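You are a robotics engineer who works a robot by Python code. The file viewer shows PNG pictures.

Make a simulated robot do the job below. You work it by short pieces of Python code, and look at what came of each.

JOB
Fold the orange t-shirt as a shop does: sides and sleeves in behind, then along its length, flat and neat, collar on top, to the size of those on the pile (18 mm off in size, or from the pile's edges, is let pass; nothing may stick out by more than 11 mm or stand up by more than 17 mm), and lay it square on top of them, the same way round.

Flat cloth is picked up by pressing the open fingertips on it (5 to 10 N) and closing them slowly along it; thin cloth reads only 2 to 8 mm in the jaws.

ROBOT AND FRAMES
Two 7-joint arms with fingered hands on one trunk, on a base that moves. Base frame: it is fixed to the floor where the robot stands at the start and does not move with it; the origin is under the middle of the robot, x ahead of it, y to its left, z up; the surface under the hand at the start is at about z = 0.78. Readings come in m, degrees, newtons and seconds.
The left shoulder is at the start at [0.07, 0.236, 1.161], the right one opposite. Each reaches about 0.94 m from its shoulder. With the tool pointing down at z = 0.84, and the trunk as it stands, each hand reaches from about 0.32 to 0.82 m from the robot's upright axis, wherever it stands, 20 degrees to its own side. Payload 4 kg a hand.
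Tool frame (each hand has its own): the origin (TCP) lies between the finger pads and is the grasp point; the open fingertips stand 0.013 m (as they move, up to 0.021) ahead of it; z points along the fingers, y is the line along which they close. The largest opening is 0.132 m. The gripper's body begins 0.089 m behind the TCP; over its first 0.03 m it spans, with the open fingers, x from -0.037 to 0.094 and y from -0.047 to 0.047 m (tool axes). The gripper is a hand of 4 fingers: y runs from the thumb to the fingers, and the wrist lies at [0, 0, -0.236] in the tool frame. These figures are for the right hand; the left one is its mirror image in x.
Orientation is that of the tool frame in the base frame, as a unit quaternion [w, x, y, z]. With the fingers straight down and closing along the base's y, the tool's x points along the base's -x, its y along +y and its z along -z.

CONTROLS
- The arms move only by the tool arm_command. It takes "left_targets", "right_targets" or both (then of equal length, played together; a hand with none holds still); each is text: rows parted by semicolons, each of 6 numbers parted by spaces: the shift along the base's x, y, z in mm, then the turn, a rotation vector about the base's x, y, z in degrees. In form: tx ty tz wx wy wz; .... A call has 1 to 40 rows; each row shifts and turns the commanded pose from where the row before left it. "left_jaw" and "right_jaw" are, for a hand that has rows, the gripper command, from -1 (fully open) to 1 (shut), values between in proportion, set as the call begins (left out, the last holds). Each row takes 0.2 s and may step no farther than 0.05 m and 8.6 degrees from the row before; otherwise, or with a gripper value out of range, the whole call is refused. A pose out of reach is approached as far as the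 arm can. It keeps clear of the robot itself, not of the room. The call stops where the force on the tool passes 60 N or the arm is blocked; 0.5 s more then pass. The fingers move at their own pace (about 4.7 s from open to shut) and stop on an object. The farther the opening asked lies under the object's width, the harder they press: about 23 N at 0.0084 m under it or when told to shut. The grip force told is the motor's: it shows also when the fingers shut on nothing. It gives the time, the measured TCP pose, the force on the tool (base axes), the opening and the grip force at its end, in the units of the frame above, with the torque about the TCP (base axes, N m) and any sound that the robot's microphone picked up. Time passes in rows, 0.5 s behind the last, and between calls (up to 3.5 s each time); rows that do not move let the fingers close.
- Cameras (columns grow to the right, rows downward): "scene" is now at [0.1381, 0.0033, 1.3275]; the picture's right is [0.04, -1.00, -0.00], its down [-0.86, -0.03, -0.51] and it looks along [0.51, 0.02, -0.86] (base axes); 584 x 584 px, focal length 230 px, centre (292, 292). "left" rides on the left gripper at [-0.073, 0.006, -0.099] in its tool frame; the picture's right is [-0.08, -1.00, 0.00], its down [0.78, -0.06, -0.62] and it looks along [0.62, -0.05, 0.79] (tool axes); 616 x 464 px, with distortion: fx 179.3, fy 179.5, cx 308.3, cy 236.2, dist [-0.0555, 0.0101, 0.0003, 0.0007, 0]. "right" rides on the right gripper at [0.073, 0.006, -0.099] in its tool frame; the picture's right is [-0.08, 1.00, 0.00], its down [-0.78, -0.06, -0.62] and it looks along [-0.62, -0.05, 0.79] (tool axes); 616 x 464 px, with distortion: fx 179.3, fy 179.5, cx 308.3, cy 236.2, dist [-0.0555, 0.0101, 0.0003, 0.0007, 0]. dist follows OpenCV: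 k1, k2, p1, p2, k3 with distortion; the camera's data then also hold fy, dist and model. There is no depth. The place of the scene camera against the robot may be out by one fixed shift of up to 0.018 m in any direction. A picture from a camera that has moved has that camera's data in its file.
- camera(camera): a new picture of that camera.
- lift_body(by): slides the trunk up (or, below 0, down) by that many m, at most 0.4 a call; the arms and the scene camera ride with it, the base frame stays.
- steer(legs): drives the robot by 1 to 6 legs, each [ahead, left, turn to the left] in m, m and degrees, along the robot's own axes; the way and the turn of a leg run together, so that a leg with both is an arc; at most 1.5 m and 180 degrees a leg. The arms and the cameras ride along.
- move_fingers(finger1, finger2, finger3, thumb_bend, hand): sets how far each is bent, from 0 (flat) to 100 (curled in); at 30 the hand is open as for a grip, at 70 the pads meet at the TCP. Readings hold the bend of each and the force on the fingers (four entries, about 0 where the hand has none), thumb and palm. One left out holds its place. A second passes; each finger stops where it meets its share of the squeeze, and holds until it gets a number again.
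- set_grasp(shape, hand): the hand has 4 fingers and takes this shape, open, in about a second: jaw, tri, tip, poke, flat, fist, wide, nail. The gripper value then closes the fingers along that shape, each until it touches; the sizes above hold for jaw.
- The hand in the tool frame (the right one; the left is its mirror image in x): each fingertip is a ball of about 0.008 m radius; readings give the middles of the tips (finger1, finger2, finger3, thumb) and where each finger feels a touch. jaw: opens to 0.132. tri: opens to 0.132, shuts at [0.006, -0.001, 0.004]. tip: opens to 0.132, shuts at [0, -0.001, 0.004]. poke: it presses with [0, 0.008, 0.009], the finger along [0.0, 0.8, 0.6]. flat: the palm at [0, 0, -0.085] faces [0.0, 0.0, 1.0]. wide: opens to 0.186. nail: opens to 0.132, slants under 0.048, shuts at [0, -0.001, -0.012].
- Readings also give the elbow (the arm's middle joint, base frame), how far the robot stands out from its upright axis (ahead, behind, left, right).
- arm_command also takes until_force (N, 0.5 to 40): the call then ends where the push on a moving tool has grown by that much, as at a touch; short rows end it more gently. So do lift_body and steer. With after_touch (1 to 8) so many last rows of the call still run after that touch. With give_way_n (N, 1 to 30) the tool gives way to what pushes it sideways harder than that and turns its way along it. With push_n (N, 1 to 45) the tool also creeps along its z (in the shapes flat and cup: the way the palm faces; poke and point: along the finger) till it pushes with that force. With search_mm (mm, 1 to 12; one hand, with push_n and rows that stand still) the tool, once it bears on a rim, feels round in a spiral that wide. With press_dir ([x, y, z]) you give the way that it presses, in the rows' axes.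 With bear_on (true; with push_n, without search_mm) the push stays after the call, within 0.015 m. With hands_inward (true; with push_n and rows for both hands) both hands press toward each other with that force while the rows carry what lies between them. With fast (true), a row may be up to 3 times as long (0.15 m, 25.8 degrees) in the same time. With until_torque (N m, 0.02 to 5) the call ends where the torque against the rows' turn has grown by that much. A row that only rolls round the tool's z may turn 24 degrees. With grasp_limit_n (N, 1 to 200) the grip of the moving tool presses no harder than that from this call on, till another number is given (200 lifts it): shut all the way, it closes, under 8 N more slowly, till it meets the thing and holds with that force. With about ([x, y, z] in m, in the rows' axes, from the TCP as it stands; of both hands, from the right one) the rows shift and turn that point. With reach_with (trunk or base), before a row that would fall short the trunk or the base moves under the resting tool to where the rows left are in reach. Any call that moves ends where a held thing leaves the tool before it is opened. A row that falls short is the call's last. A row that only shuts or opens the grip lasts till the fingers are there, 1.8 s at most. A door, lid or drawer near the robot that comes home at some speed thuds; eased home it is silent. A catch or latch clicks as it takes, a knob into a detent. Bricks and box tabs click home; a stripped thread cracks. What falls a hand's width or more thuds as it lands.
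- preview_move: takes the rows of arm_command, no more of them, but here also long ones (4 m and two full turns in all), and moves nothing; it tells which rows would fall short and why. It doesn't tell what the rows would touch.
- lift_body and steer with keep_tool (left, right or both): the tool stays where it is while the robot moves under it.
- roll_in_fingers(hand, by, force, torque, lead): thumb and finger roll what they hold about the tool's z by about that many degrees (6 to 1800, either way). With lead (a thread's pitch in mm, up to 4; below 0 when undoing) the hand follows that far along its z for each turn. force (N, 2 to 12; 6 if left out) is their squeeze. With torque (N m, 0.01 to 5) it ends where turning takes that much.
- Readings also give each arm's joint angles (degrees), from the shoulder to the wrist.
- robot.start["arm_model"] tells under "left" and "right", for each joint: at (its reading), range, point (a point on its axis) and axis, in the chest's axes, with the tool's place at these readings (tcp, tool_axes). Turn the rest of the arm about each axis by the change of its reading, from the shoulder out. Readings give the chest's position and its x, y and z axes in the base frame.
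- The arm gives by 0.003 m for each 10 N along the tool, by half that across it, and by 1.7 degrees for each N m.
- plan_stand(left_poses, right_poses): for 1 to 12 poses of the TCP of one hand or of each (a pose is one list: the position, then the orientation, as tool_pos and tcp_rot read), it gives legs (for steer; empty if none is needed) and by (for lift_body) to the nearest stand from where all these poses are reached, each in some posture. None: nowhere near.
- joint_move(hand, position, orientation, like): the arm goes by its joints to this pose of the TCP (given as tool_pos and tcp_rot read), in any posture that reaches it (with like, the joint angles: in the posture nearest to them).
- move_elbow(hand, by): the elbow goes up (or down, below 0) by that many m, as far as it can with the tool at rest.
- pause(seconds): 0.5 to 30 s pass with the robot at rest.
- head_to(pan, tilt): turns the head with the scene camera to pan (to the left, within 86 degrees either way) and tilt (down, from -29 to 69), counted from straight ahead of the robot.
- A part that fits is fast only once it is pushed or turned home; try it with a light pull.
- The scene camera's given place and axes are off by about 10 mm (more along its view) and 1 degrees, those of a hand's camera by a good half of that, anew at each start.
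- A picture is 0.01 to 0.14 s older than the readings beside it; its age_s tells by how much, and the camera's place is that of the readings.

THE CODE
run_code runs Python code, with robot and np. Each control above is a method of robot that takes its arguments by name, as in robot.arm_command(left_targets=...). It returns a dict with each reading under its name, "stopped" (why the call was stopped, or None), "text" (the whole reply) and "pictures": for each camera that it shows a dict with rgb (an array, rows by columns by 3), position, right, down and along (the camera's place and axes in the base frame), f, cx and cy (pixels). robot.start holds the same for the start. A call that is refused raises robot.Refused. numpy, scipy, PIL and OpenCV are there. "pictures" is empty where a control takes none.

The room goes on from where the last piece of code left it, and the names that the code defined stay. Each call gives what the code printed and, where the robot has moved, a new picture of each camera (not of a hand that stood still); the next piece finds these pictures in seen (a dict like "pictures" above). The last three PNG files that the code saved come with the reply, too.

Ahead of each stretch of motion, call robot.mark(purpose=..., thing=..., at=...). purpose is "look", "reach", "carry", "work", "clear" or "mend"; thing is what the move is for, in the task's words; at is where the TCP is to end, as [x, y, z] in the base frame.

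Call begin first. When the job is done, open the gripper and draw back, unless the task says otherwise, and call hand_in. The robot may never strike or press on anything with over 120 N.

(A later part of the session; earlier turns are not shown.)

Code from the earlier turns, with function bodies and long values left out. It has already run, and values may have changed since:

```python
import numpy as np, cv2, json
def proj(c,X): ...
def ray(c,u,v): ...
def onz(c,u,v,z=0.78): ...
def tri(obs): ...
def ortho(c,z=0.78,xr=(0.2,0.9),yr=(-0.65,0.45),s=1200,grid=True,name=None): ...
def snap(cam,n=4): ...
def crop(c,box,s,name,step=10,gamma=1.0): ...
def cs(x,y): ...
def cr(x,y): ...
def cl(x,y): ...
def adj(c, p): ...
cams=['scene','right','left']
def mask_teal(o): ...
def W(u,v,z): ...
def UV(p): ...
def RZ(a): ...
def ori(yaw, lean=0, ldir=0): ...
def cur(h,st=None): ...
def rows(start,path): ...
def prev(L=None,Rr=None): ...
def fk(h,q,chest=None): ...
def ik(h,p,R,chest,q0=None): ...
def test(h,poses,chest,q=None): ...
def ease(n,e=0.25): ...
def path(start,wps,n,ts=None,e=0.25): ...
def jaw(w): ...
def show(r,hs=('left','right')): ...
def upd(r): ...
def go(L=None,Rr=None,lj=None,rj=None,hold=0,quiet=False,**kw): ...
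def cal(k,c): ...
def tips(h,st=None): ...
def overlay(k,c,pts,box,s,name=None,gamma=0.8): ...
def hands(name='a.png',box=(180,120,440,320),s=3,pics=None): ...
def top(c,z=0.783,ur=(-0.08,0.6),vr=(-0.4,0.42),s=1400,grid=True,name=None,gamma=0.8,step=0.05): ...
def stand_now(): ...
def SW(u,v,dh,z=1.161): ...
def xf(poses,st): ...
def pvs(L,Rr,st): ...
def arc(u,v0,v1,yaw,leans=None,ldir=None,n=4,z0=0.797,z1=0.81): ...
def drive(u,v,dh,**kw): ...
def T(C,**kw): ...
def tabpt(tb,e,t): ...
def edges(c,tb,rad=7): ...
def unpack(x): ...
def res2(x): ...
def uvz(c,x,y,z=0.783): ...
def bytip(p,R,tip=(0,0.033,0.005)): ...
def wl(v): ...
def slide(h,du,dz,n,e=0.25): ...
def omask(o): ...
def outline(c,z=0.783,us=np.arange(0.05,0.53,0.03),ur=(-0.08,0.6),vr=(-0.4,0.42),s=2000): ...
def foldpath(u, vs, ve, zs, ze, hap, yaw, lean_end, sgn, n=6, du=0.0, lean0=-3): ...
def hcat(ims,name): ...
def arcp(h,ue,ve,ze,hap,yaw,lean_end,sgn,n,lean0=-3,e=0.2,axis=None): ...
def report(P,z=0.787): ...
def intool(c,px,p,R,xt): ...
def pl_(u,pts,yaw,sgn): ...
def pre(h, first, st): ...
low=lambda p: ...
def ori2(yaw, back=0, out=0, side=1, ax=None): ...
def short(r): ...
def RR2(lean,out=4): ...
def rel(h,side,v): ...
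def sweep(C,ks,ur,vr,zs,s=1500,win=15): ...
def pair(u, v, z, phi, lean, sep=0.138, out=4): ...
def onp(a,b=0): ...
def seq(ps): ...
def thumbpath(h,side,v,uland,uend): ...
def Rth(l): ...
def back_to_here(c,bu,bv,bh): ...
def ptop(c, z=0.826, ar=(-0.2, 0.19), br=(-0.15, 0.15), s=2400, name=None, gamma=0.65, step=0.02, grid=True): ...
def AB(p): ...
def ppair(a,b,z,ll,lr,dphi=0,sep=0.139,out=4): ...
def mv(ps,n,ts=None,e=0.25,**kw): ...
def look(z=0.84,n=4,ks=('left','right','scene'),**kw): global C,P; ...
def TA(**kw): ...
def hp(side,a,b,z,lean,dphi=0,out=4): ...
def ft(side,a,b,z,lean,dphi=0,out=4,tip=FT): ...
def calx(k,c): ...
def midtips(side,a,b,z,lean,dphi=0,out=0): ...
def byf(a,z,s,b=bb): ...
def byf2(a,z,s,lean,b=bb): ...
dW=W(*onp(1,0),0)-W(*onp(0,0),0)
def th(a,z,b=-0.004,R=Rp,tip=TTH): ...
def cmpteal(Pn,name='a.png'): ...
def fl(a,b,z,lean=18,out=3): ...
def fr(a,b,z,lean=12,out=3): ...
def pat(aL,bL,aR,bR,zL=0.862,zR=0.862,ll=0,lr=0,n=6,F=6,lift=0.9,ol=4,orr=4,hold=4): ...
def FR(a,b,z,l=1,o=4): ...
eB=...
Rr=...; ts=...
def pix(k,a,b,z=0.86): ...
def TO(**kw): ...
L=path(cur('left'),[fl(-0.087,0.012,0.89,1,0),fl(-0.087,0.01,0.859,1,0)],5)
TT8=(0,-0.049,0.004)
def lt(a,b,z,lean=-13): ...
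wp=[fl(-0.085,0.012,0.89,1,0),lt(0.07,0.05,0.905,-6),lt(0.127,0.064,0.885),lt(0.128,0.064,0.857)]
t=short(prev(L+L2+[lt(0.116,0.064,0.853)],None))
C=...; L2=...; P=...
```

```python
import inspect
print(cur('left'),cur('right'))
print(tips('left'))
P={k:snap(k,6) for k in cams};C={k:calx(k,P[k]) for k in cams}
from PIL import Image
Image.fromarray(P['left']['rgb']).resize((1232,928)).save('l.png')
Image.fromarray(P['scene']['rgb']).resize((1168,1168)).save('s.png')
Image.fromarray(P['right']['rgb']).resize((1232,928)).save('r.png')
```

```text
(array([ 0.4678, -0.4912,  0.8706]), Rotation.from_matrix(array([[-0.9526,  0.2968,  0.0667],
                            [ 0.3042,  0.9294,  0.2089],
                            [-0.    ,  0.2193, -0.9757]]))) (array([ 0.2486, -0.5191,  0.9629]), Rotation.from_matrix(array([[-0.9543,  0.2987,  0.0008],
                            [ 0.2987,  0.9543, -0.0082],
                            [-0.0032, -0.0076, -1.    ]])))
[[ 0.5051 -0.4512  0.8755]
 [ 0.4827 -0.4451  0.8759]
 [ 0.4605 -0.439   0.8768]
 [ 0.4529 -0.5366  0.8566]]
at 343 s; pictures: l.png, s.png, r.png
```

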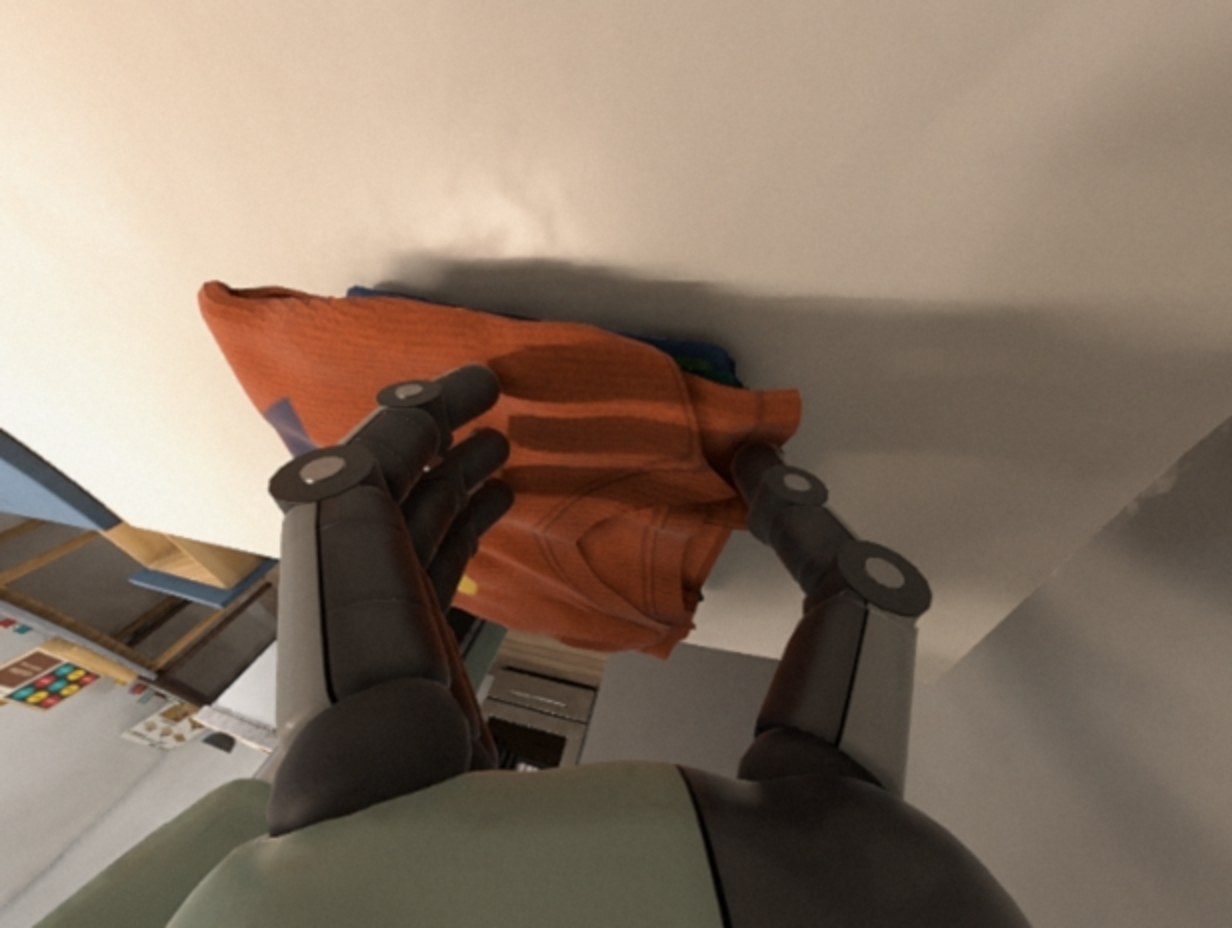

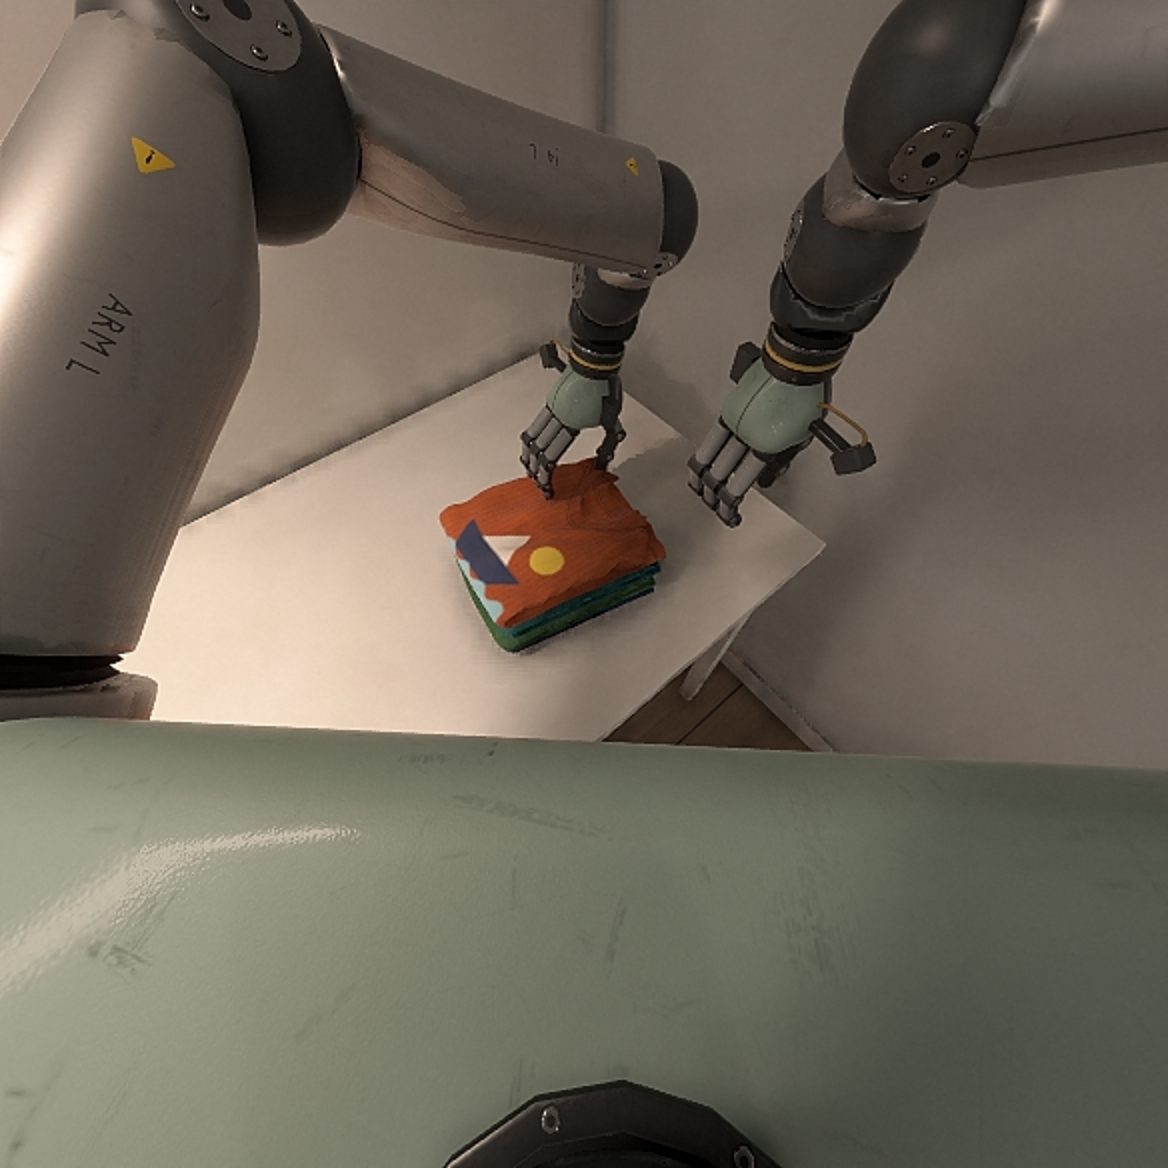

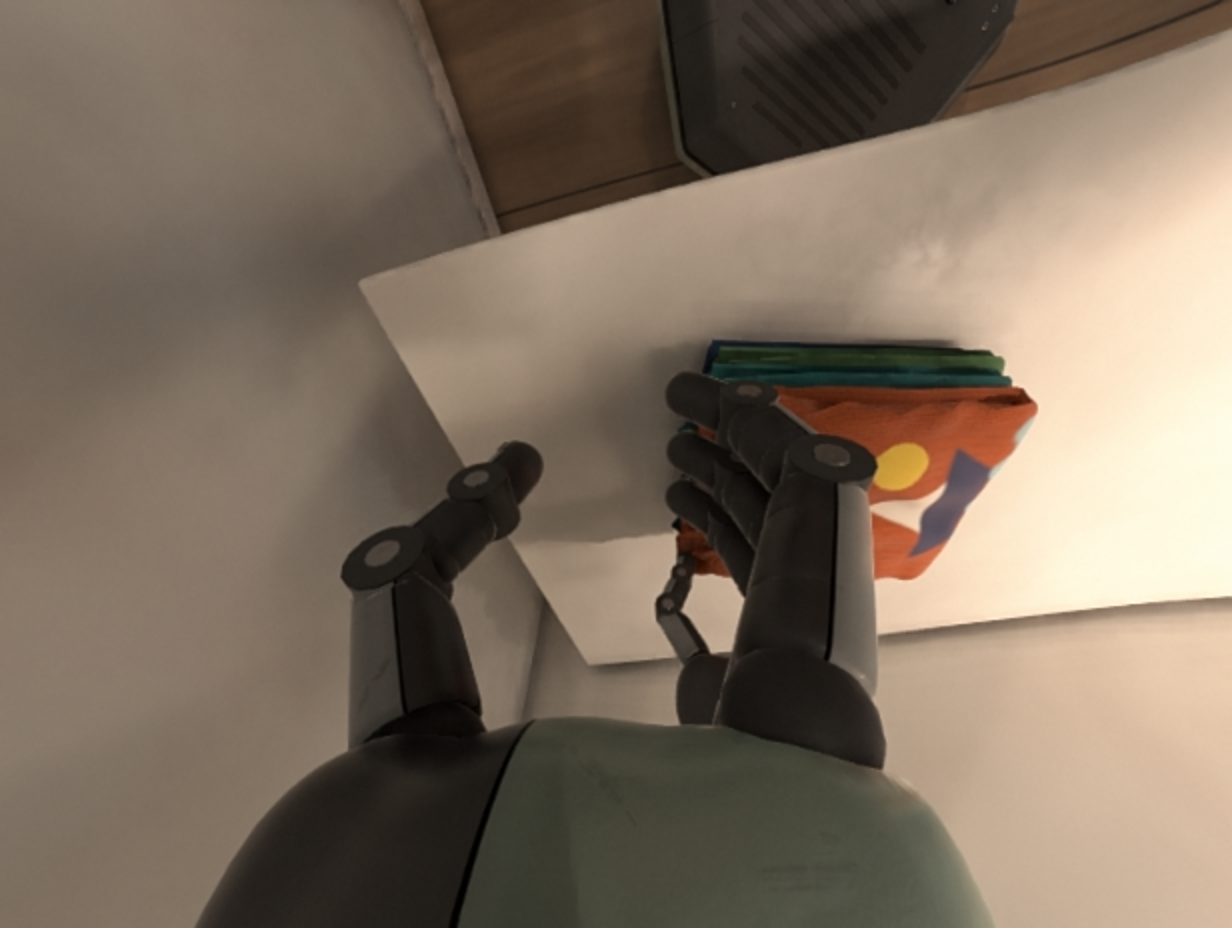

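```python
tgt=lt(0.117,0.064,0.8535)
robot.mark(purpose='work',thing='tuck in the hem flap of the orange t-shirt',at=[float(x) for x in tgt[0]])
L=path(cur('left'),[lt(0.1265,0.064,0.8538),tgt],6,ts=[0,0.35,1])
print(short(prev(L,None)))
r=go(L,None,hold=2)
print(r['stopped'])
for t in tips('left'): print(AB(t),t[2])
P={k:snap(k,6) for k in cams};C={k:calx(k,P[k]) for k in cams}
Image.fromarray(P['left']['rgb'][100:360,80:460]).resize((1520,1040),Image.BICUBIC).save('l.png')
Image.fromarray(P['scene']['rgb'][200:340,200:360]).resize((1120,980),Image.BICUBIC).save('s.png')
```

```text
every row is in reach
t 345.0 stopped: None
  left [ 0.4711 -0.4817  0.8687] uv [ 0.2071 -0.4752] F [-0.1, -1.8, 2.0] w 0.0809 g 0.1 ff [0.1, 0.0, 0.0, 0.0, 0.0, 0.0] q [ 111   -4 -128   71  -73   36  -77]
  right [ 0.2485 -0.5191  0.9629] uv [-0.0062 -0.549 ] F [0.6, -0.1, 0.3] w 0.0469 g 0.0 ff [0.1, 0.0, 0.0, 0.0, 0.1, 0.0] q [ 127   32 -115  119  -72   24   49]
None
[0.0212 0.0879] 0.8738626637945253
[0.0222 0.0647] 0.874265875961476
[0.023  0.0417] 0.8750068968378123
[0.1175 0.065 ] 0.8547407797763928
at 347 s; pictures: scene, left, l.png, s.png
```

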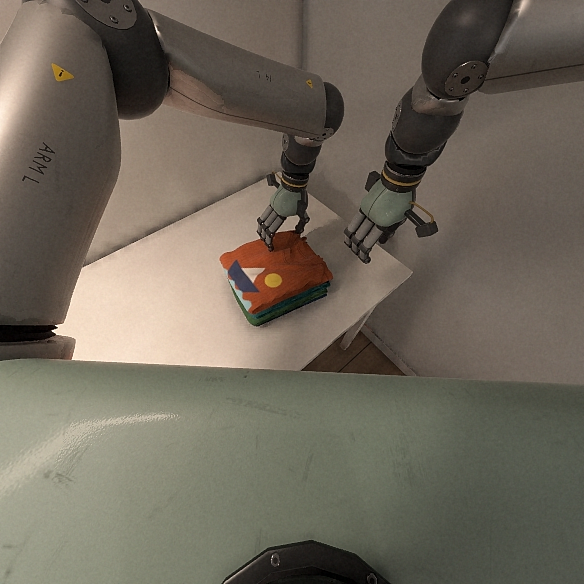

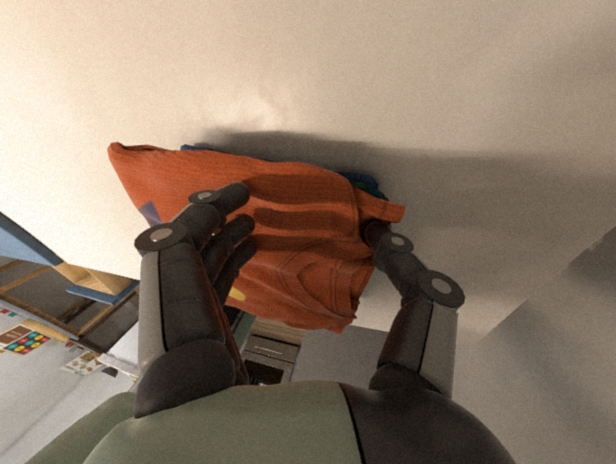

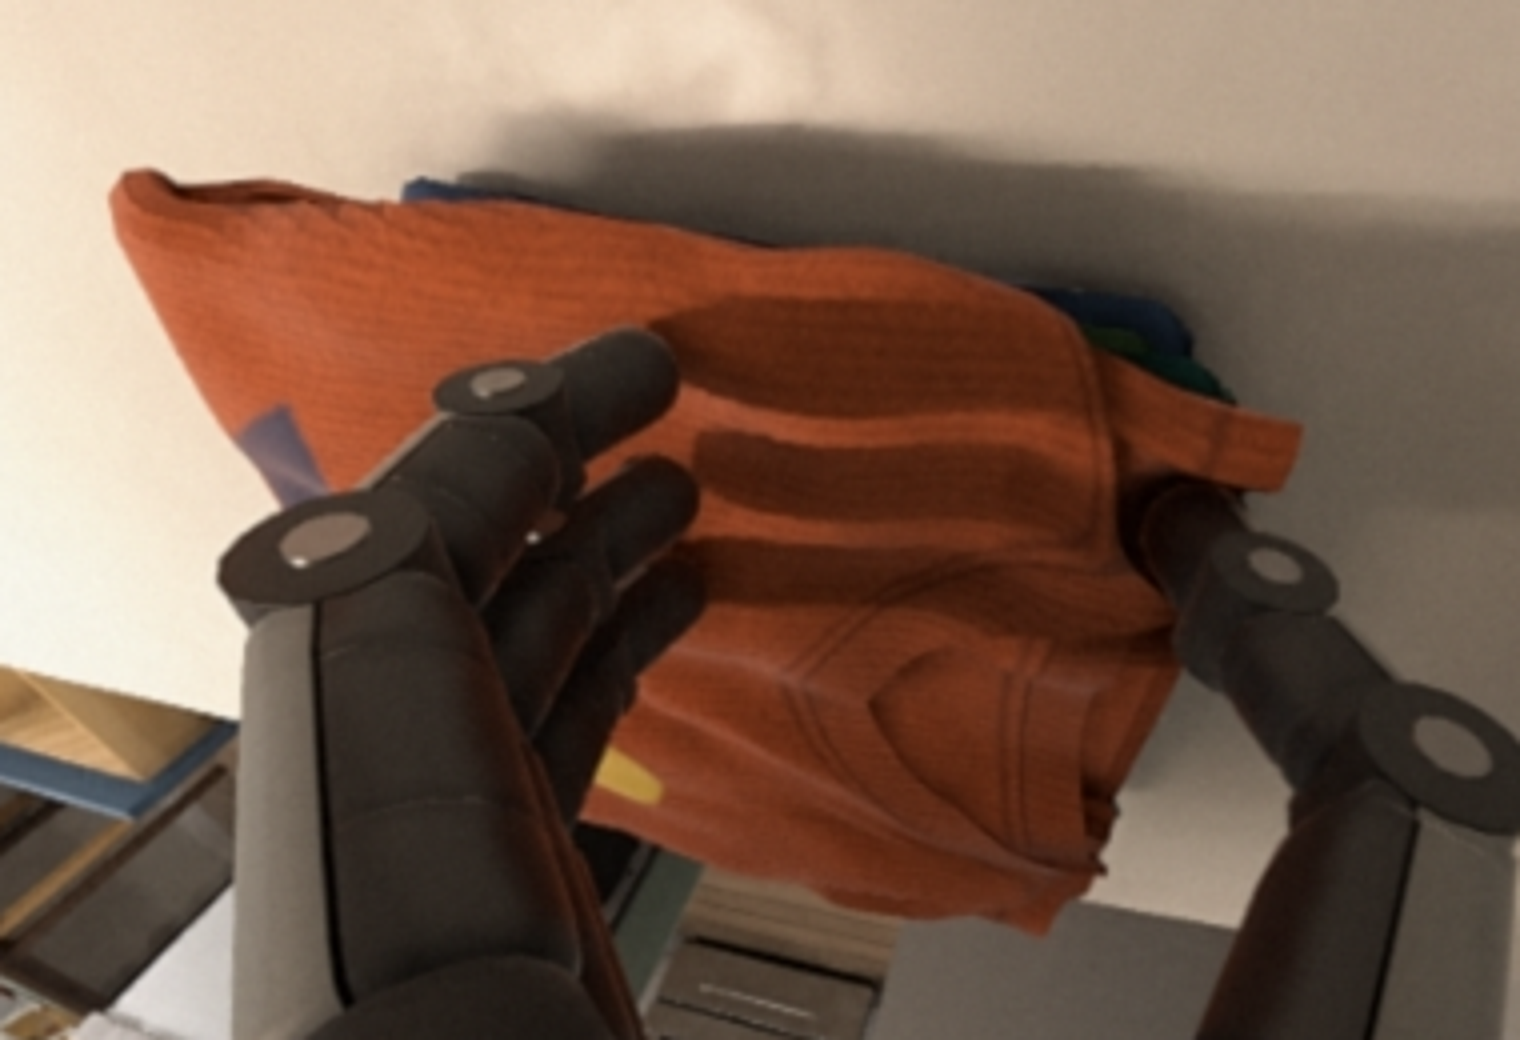

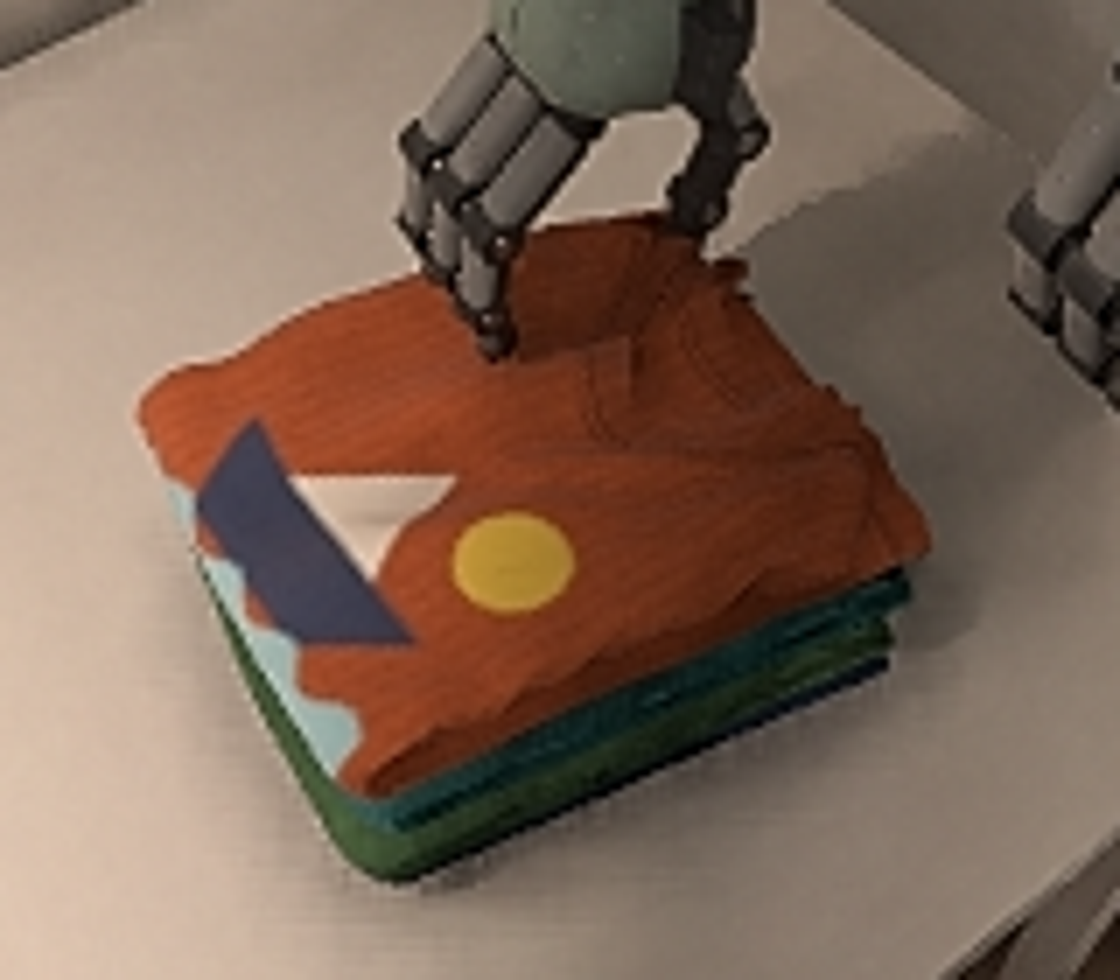

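```python
Pa,Ca=P,C
tgt=lt(0.117,0.064,0.905)
robot.mark(purpose='clear',thing='orange t-shirt',at=[float(x) for x in tgt[0]])
L=path(cur('left'),[tgt],6)
print(short(prev(L,None)))
r=go(L,None)
P={k:snap(k,6) for k in cams};C={k:calx(k,P[k]) for k in cams}
Image.fromarray(P['left']['rgb'][130:360,130:460]).resize((1320,920),Image.BICUBIC).save('l.png')
Image.fromarray(P['scene']['rgb'][200:340,200:360]).resize((1120,980),Image.BICUBIC).save('s.png')
ptop(C['left'],z=0.856,name='t.png')
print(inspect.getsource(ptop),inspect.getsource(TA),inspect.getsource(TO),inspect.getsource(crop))
```

```text
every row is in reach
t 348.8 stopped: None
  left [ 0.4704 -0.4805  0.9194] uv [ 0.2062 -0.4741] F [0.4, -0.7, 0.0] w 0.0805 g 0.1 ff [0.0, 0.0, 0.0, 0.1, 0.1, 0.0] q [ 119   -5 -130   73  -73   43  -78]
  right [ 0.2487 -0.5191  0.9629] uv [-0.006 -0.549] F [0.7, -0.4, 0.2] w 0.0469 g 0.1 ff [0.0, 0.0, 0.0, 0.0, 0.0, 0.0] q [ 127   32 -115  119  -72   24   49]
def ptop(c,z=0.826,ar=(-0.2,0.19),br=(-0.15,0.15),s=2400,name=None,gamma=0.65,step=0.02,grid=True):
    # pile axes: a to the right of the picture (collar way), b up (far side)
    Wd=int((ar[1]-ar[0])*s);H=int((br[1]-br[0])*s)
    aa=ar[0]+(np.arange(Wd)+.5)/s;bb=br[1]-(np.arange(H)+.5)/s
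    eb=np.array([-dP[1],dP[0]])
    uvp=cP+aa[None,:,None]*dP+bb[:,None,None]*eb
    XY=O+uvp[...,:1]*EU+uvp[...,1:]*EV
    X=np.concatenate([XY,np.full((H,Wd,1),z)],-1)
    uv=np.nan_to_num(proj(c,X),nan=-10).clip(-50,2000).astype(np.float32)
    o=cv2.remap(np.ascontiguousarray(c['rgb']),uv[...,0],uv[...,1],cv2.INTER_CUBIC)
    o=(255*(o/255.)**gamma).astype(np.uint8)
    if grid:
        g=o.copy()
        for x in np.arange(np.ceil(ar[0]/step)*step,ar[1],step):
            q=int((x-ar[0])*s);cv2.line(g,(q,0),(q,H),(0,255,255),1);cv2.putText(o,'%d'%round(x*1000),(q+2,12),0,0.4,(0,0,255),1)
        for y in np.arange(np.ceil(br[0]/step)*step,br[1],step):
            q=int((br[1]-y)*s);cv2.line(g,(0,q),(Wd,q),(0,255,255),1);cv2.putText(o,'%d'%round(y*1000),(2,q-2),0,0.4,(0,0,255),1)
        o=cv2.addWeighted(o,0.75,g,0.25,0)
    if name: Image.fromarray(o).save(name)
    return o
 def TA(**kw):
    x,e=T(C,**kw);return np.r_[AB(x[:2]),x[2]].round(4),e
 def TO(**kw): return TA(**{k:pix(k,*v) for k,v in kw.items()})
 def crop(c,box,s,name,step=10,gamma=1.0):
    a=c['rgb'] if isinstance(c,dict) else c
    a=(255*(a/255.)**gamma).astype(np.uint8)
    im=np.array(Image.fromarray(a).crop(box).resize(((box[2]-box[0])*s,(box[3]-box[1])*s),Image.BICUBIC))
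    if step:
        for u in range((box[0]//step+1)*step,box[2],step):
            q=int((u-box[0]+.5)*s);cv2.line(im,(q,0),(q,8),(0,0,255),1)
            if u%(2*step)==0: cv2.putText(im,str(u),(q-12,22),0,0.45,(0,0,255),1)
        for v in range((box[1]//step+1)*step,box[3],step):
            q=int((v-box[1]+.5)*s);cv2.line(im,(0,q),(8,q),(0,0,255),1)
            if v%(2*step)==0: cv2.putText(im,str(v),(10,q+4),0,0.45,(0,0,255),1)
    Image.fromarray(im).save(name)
at 349 s; pictures: scene, left, l.png, s.png, t.png
```

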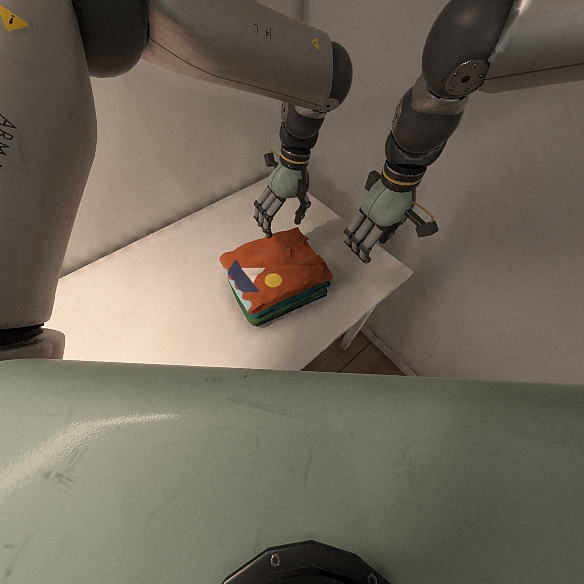

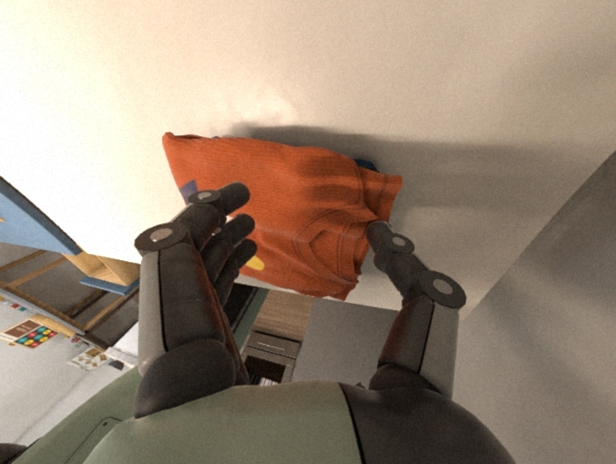

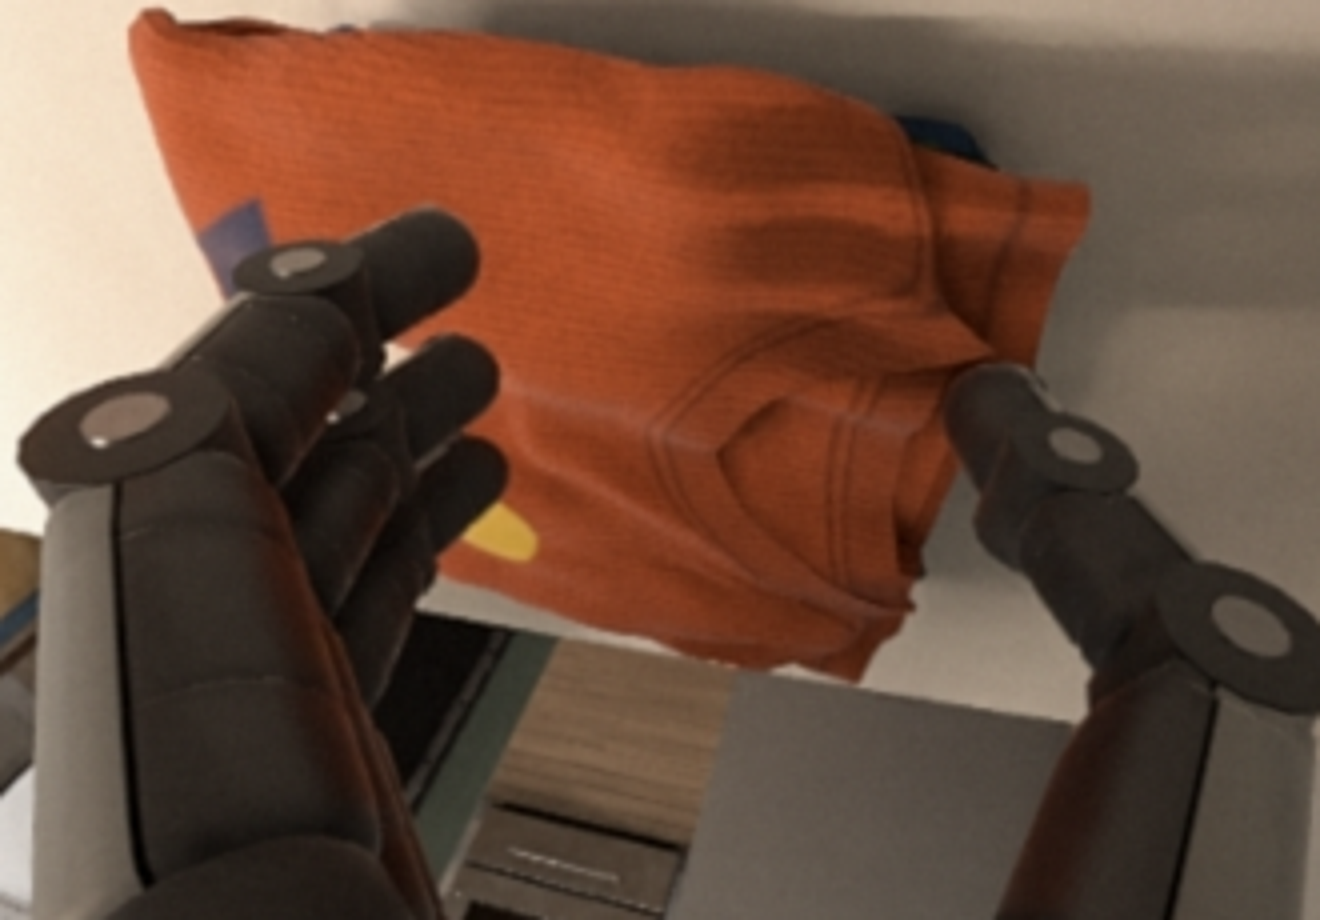

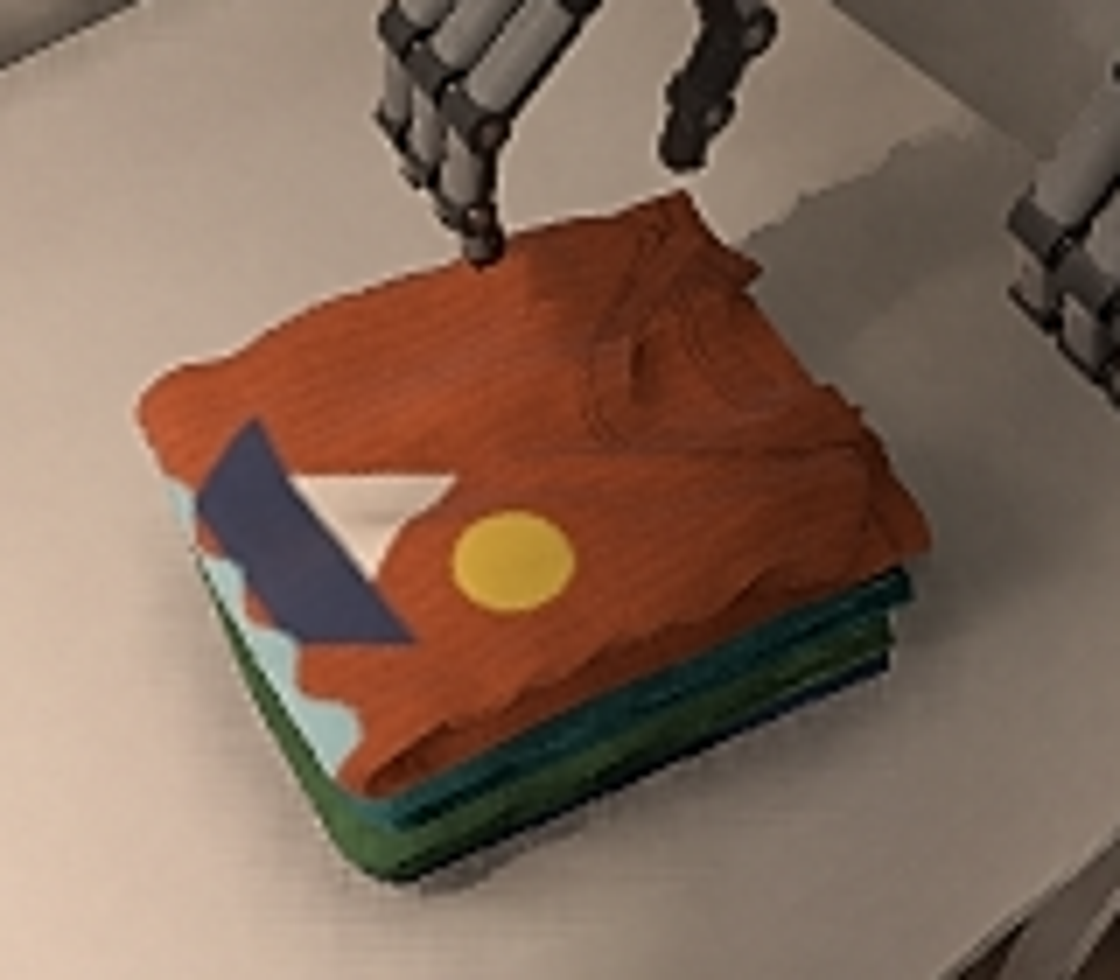

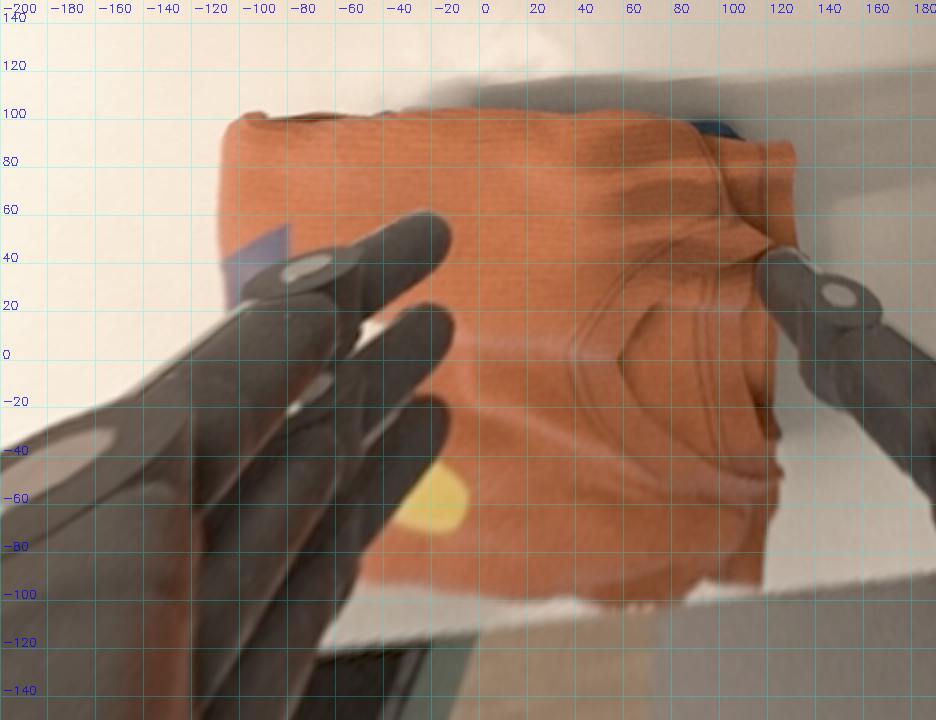

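```python
def lp(x,y): return (x/4+130-.5,y/4+130-.5)
def sp(x,y): return (x/7+200-.5,y/7+200-.5)
print('flap far corner',TA(left=lp(1088,185),scene=sp(684,189)))
print('flap near corner',TA(left=lp(1035,392),scene=sp(762,268)))
print('far fold corner',TA(left=lp(140,15),scene=sp(142,395)))
print('near hem corner',TA(left=lp(862,680),scene=sp(930,550)))
print('collar pt far',TA(left=lp(998,357),scene=sp(712,262)))
crop(C['right'],(320,160,540,310),6,'r.png',gamma=0.7)
ptop(C['scene'],z=0.856,name='ts.png')
```

```text
flap far corner (array([0.1324, 0.0895, 0.8529]), [array([2.6, 1.4]), array([-0.7,  0.4])])
flap near corner (array([0.1378, 0.0371, 0.8514]), [array([1.1, 0.7]), array([-0.4,  0.2])])
far fold corner (array([-0.0982,  0.1023,  0.8574]), [array([-0.7, -0.4]), array([0.2, 0.1])])
near hem corner (array([ 0.1194, -0.1053,  0.8463]), [array([-0.5, -0.4]), array([ 0.3, -0.2])])
collar pt far (array([0.123 , 0.0478, 0.8549]), [array([-0.9, -0.5]), array([ 0.3, -0.2])])
at 349 s; pictures: r.png, ts.png
```

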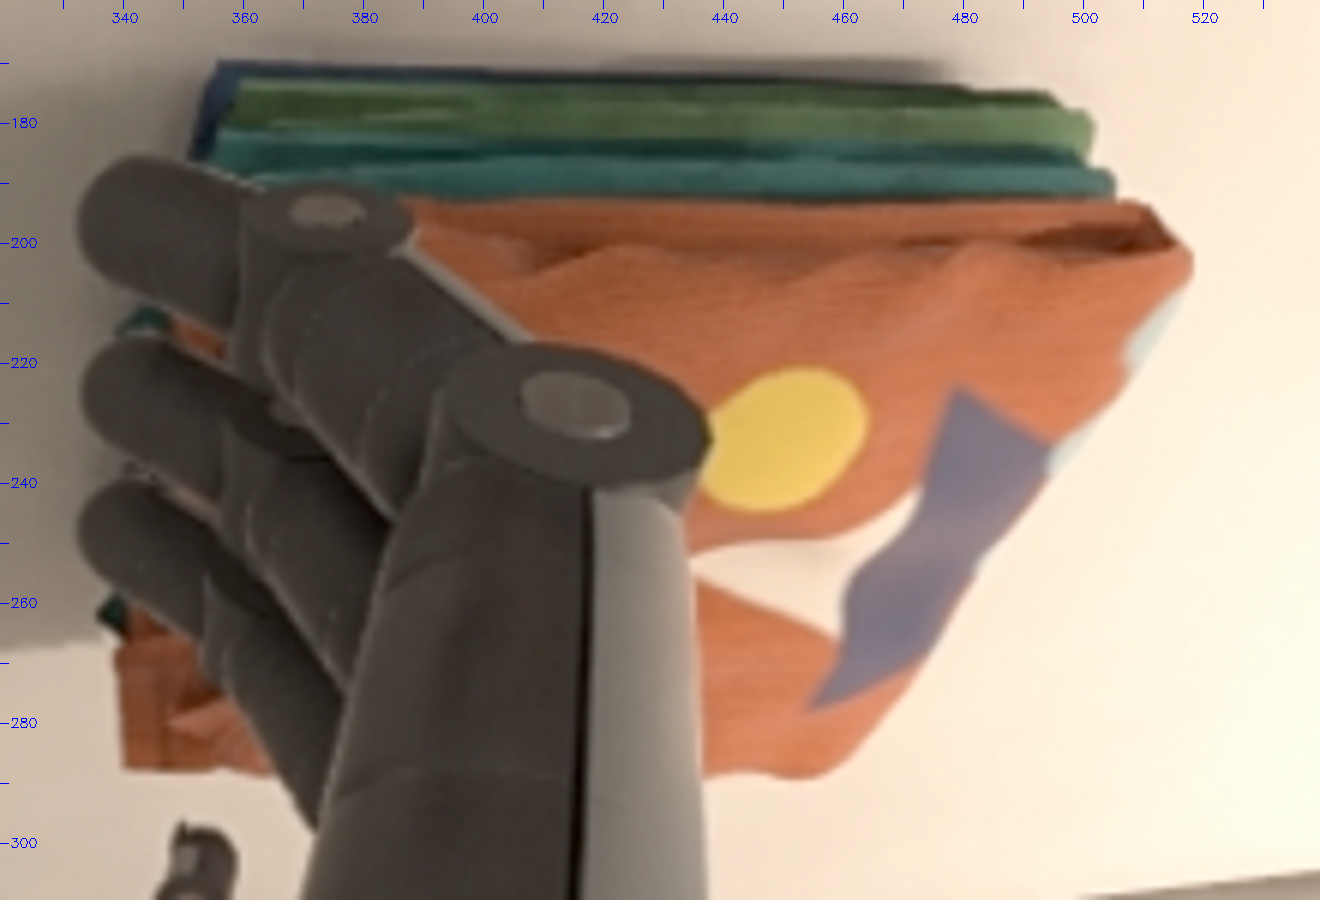

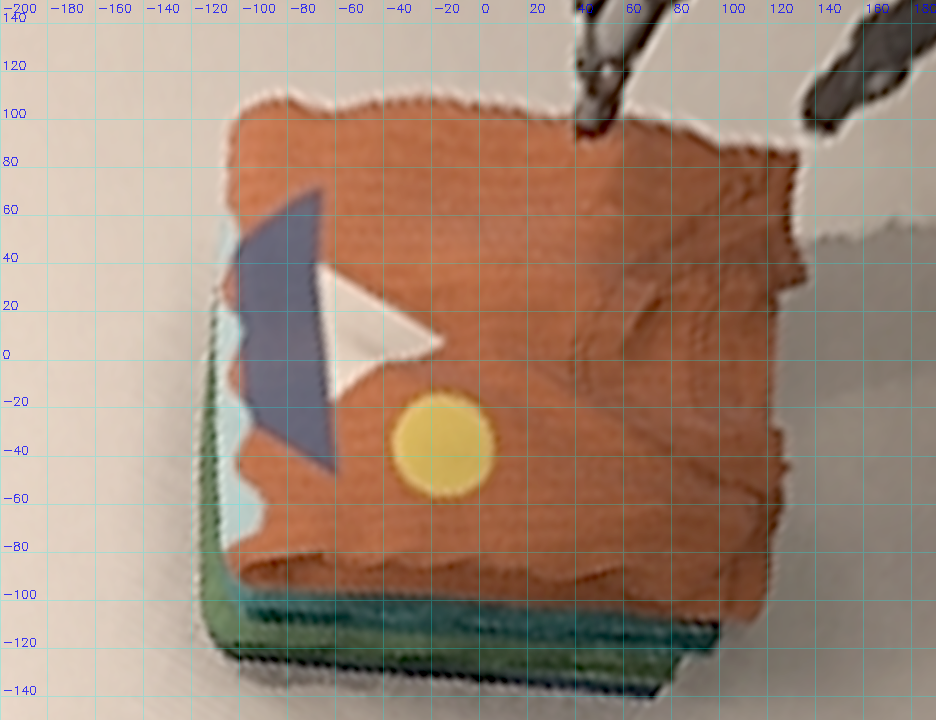

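```python
for k in cams:
    c=C[k];print(k,AB(np.array(c['position'])[:2]),c['position'][2])
a=[ptop(C['left'],z=z,ar=(0.07,0.16),br=(-0.12,0.12),s=4000,step=0.01) for z in (0.845,0.853)]
b=[ptop(C['scene'],z=z,ar=(0.07,0.16),br=(-0.12,0.12),s=4000,step=0.01) for z in (0.845,0.853)]
Image.fromarray(np.hstack(a+b)).save('a.png')
a=[ptop(C['right'],z=z,ar=(0.07,0.16),br=(-0.12,0.12),s=4000,step=0.01) for z in (0.845,0.853)]
b=[ptop(Ca['left'],z=z,ar=(0.07,0.16),br=(-0.12,0.12),s=4000,step=0.01) for z in (0.845,0.853)]
Image.fromarray(np.hstack(a+b)).save('b.png')
```

```text
scene [-0.2267 -0.0288] 1.3352282021754225
right [0.088  0.0401] 1.0652998896046804
left [0.0668 0.3947] 1.014952010454545
at 349 s; pictures: a.png, b.png
```

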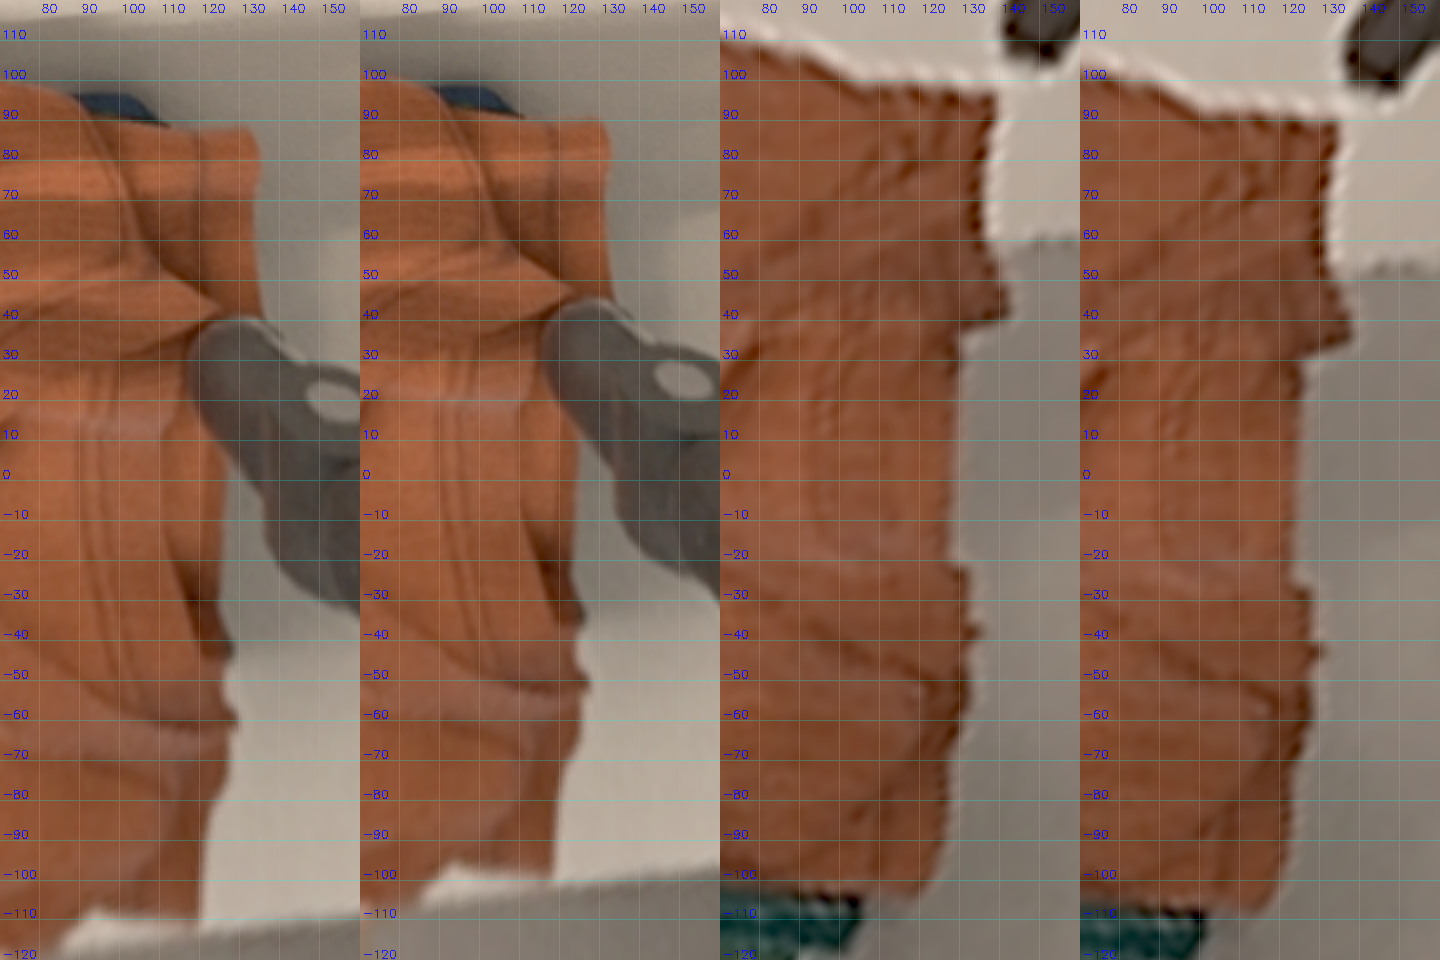

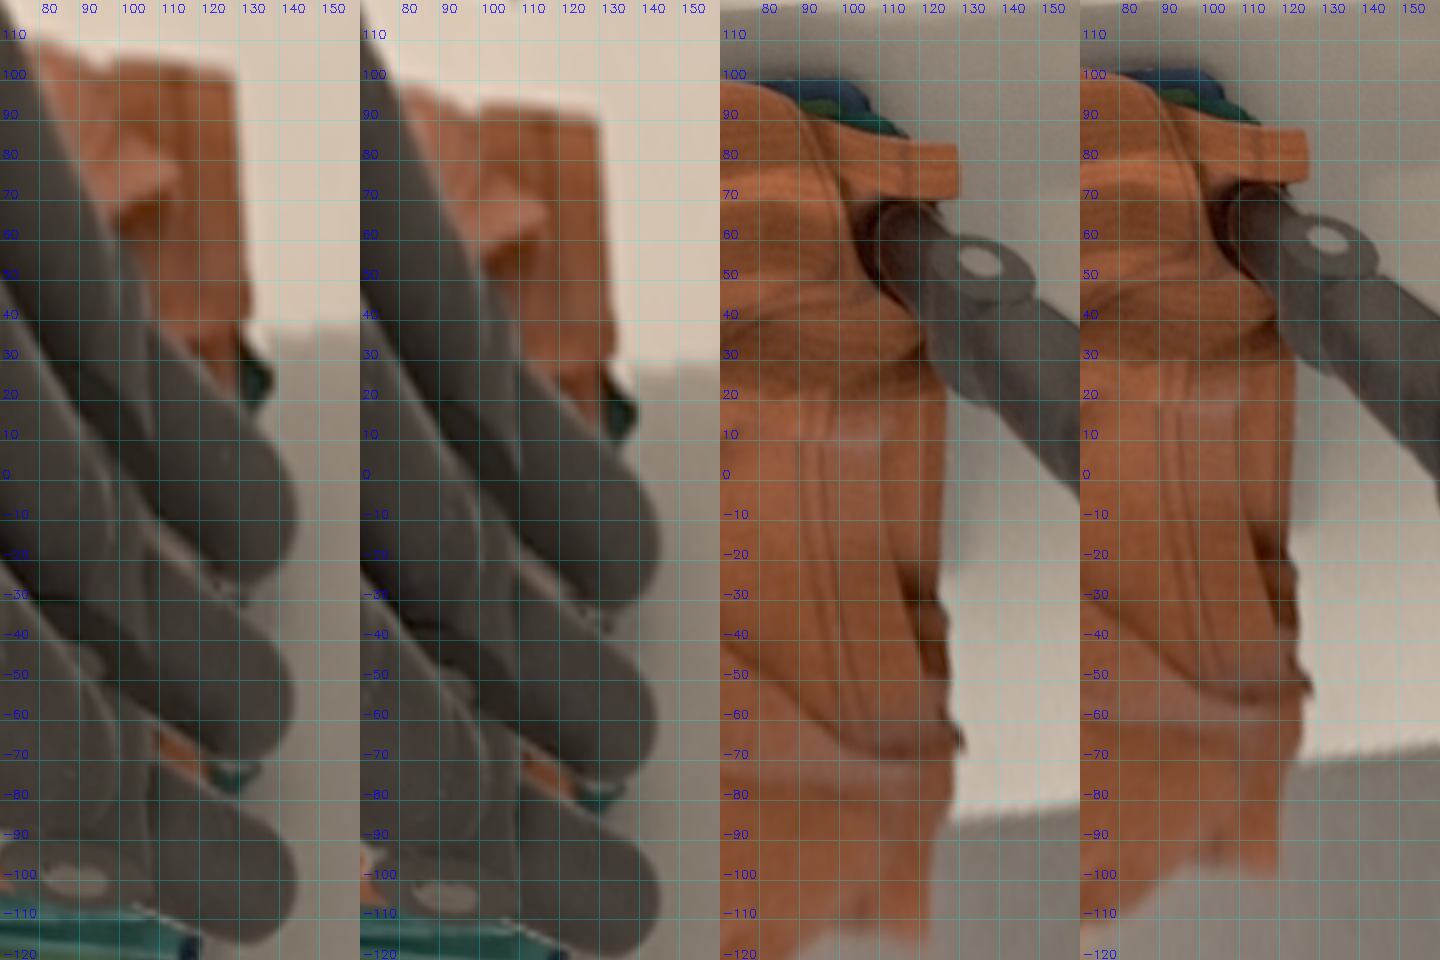

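```python
pl,Rl=cur('left');pr,Rr_=cur('right')
d3=lambda v:np.r_[np.array(v)[:2],0]
tl=(pl-0.10*d3(dW)+0.01*d3(eB)+np.array([0,0,0.10]),hp(1,0,0,0,-5,0,0)[1])
tr=(pr+0.005*d3(dW)-0.02*d3(eB)+np.array([0,0,0.04]),Rr_)
L=path(cur('left'),[(pl+np.array([0,0,0.035])-0.01*d3(dW),Rl),tl],12,ts=[0,0.3,1])
Rr=path(cur('right'),[tr],12)
s=short(prev(L,Rr));print(s)
if s.startswith('every'):
    robot.mark(purpose='clear',thing='orange t-shirt on the pile',at=[float(x) for x in tl[0]])
    r=go(L,Rr,-1,-1,hold=2)
    P={k:snap(k,6) for k in cams};C={k:calx(k,P[k]) for k in cams}
    crop(C['right'],(280,140,520,320),5,'r.png',gamma=0.7)
    crop(C['left'],(200,150,460,330),5,'l.png',gamma=0.8)
    crop(C['scene'],(200,205,360,340),7,'s.png',gamma=0.7)
```

```text
every row is in reach
t 351.7 stopped: None
  left [ 0.5107 -0.3874  1.0193] uv [ 0.2305 -0.3756] F [0.3, -0.7, 0.0] w 0.132 g 0.1 ff [0.0, 0.0, 0.0, 0.0, 0.1, 0.0] q [ 136   19 -126   99  -71   41  -74]
  right [ 0.2282 -0.5183  1.0025] uv [-0.0264 -0.5516] F [0.8, -0.2, -0.2] w 0.1307 g 0.1 ff [0.0, 0.0, 0.1, 0.0, 0.1, 0.0] q [ 135   35 -117  121  -72   30   48]
at 352 s; pictures: scene, right, left, r.png, l.png, s.png
```

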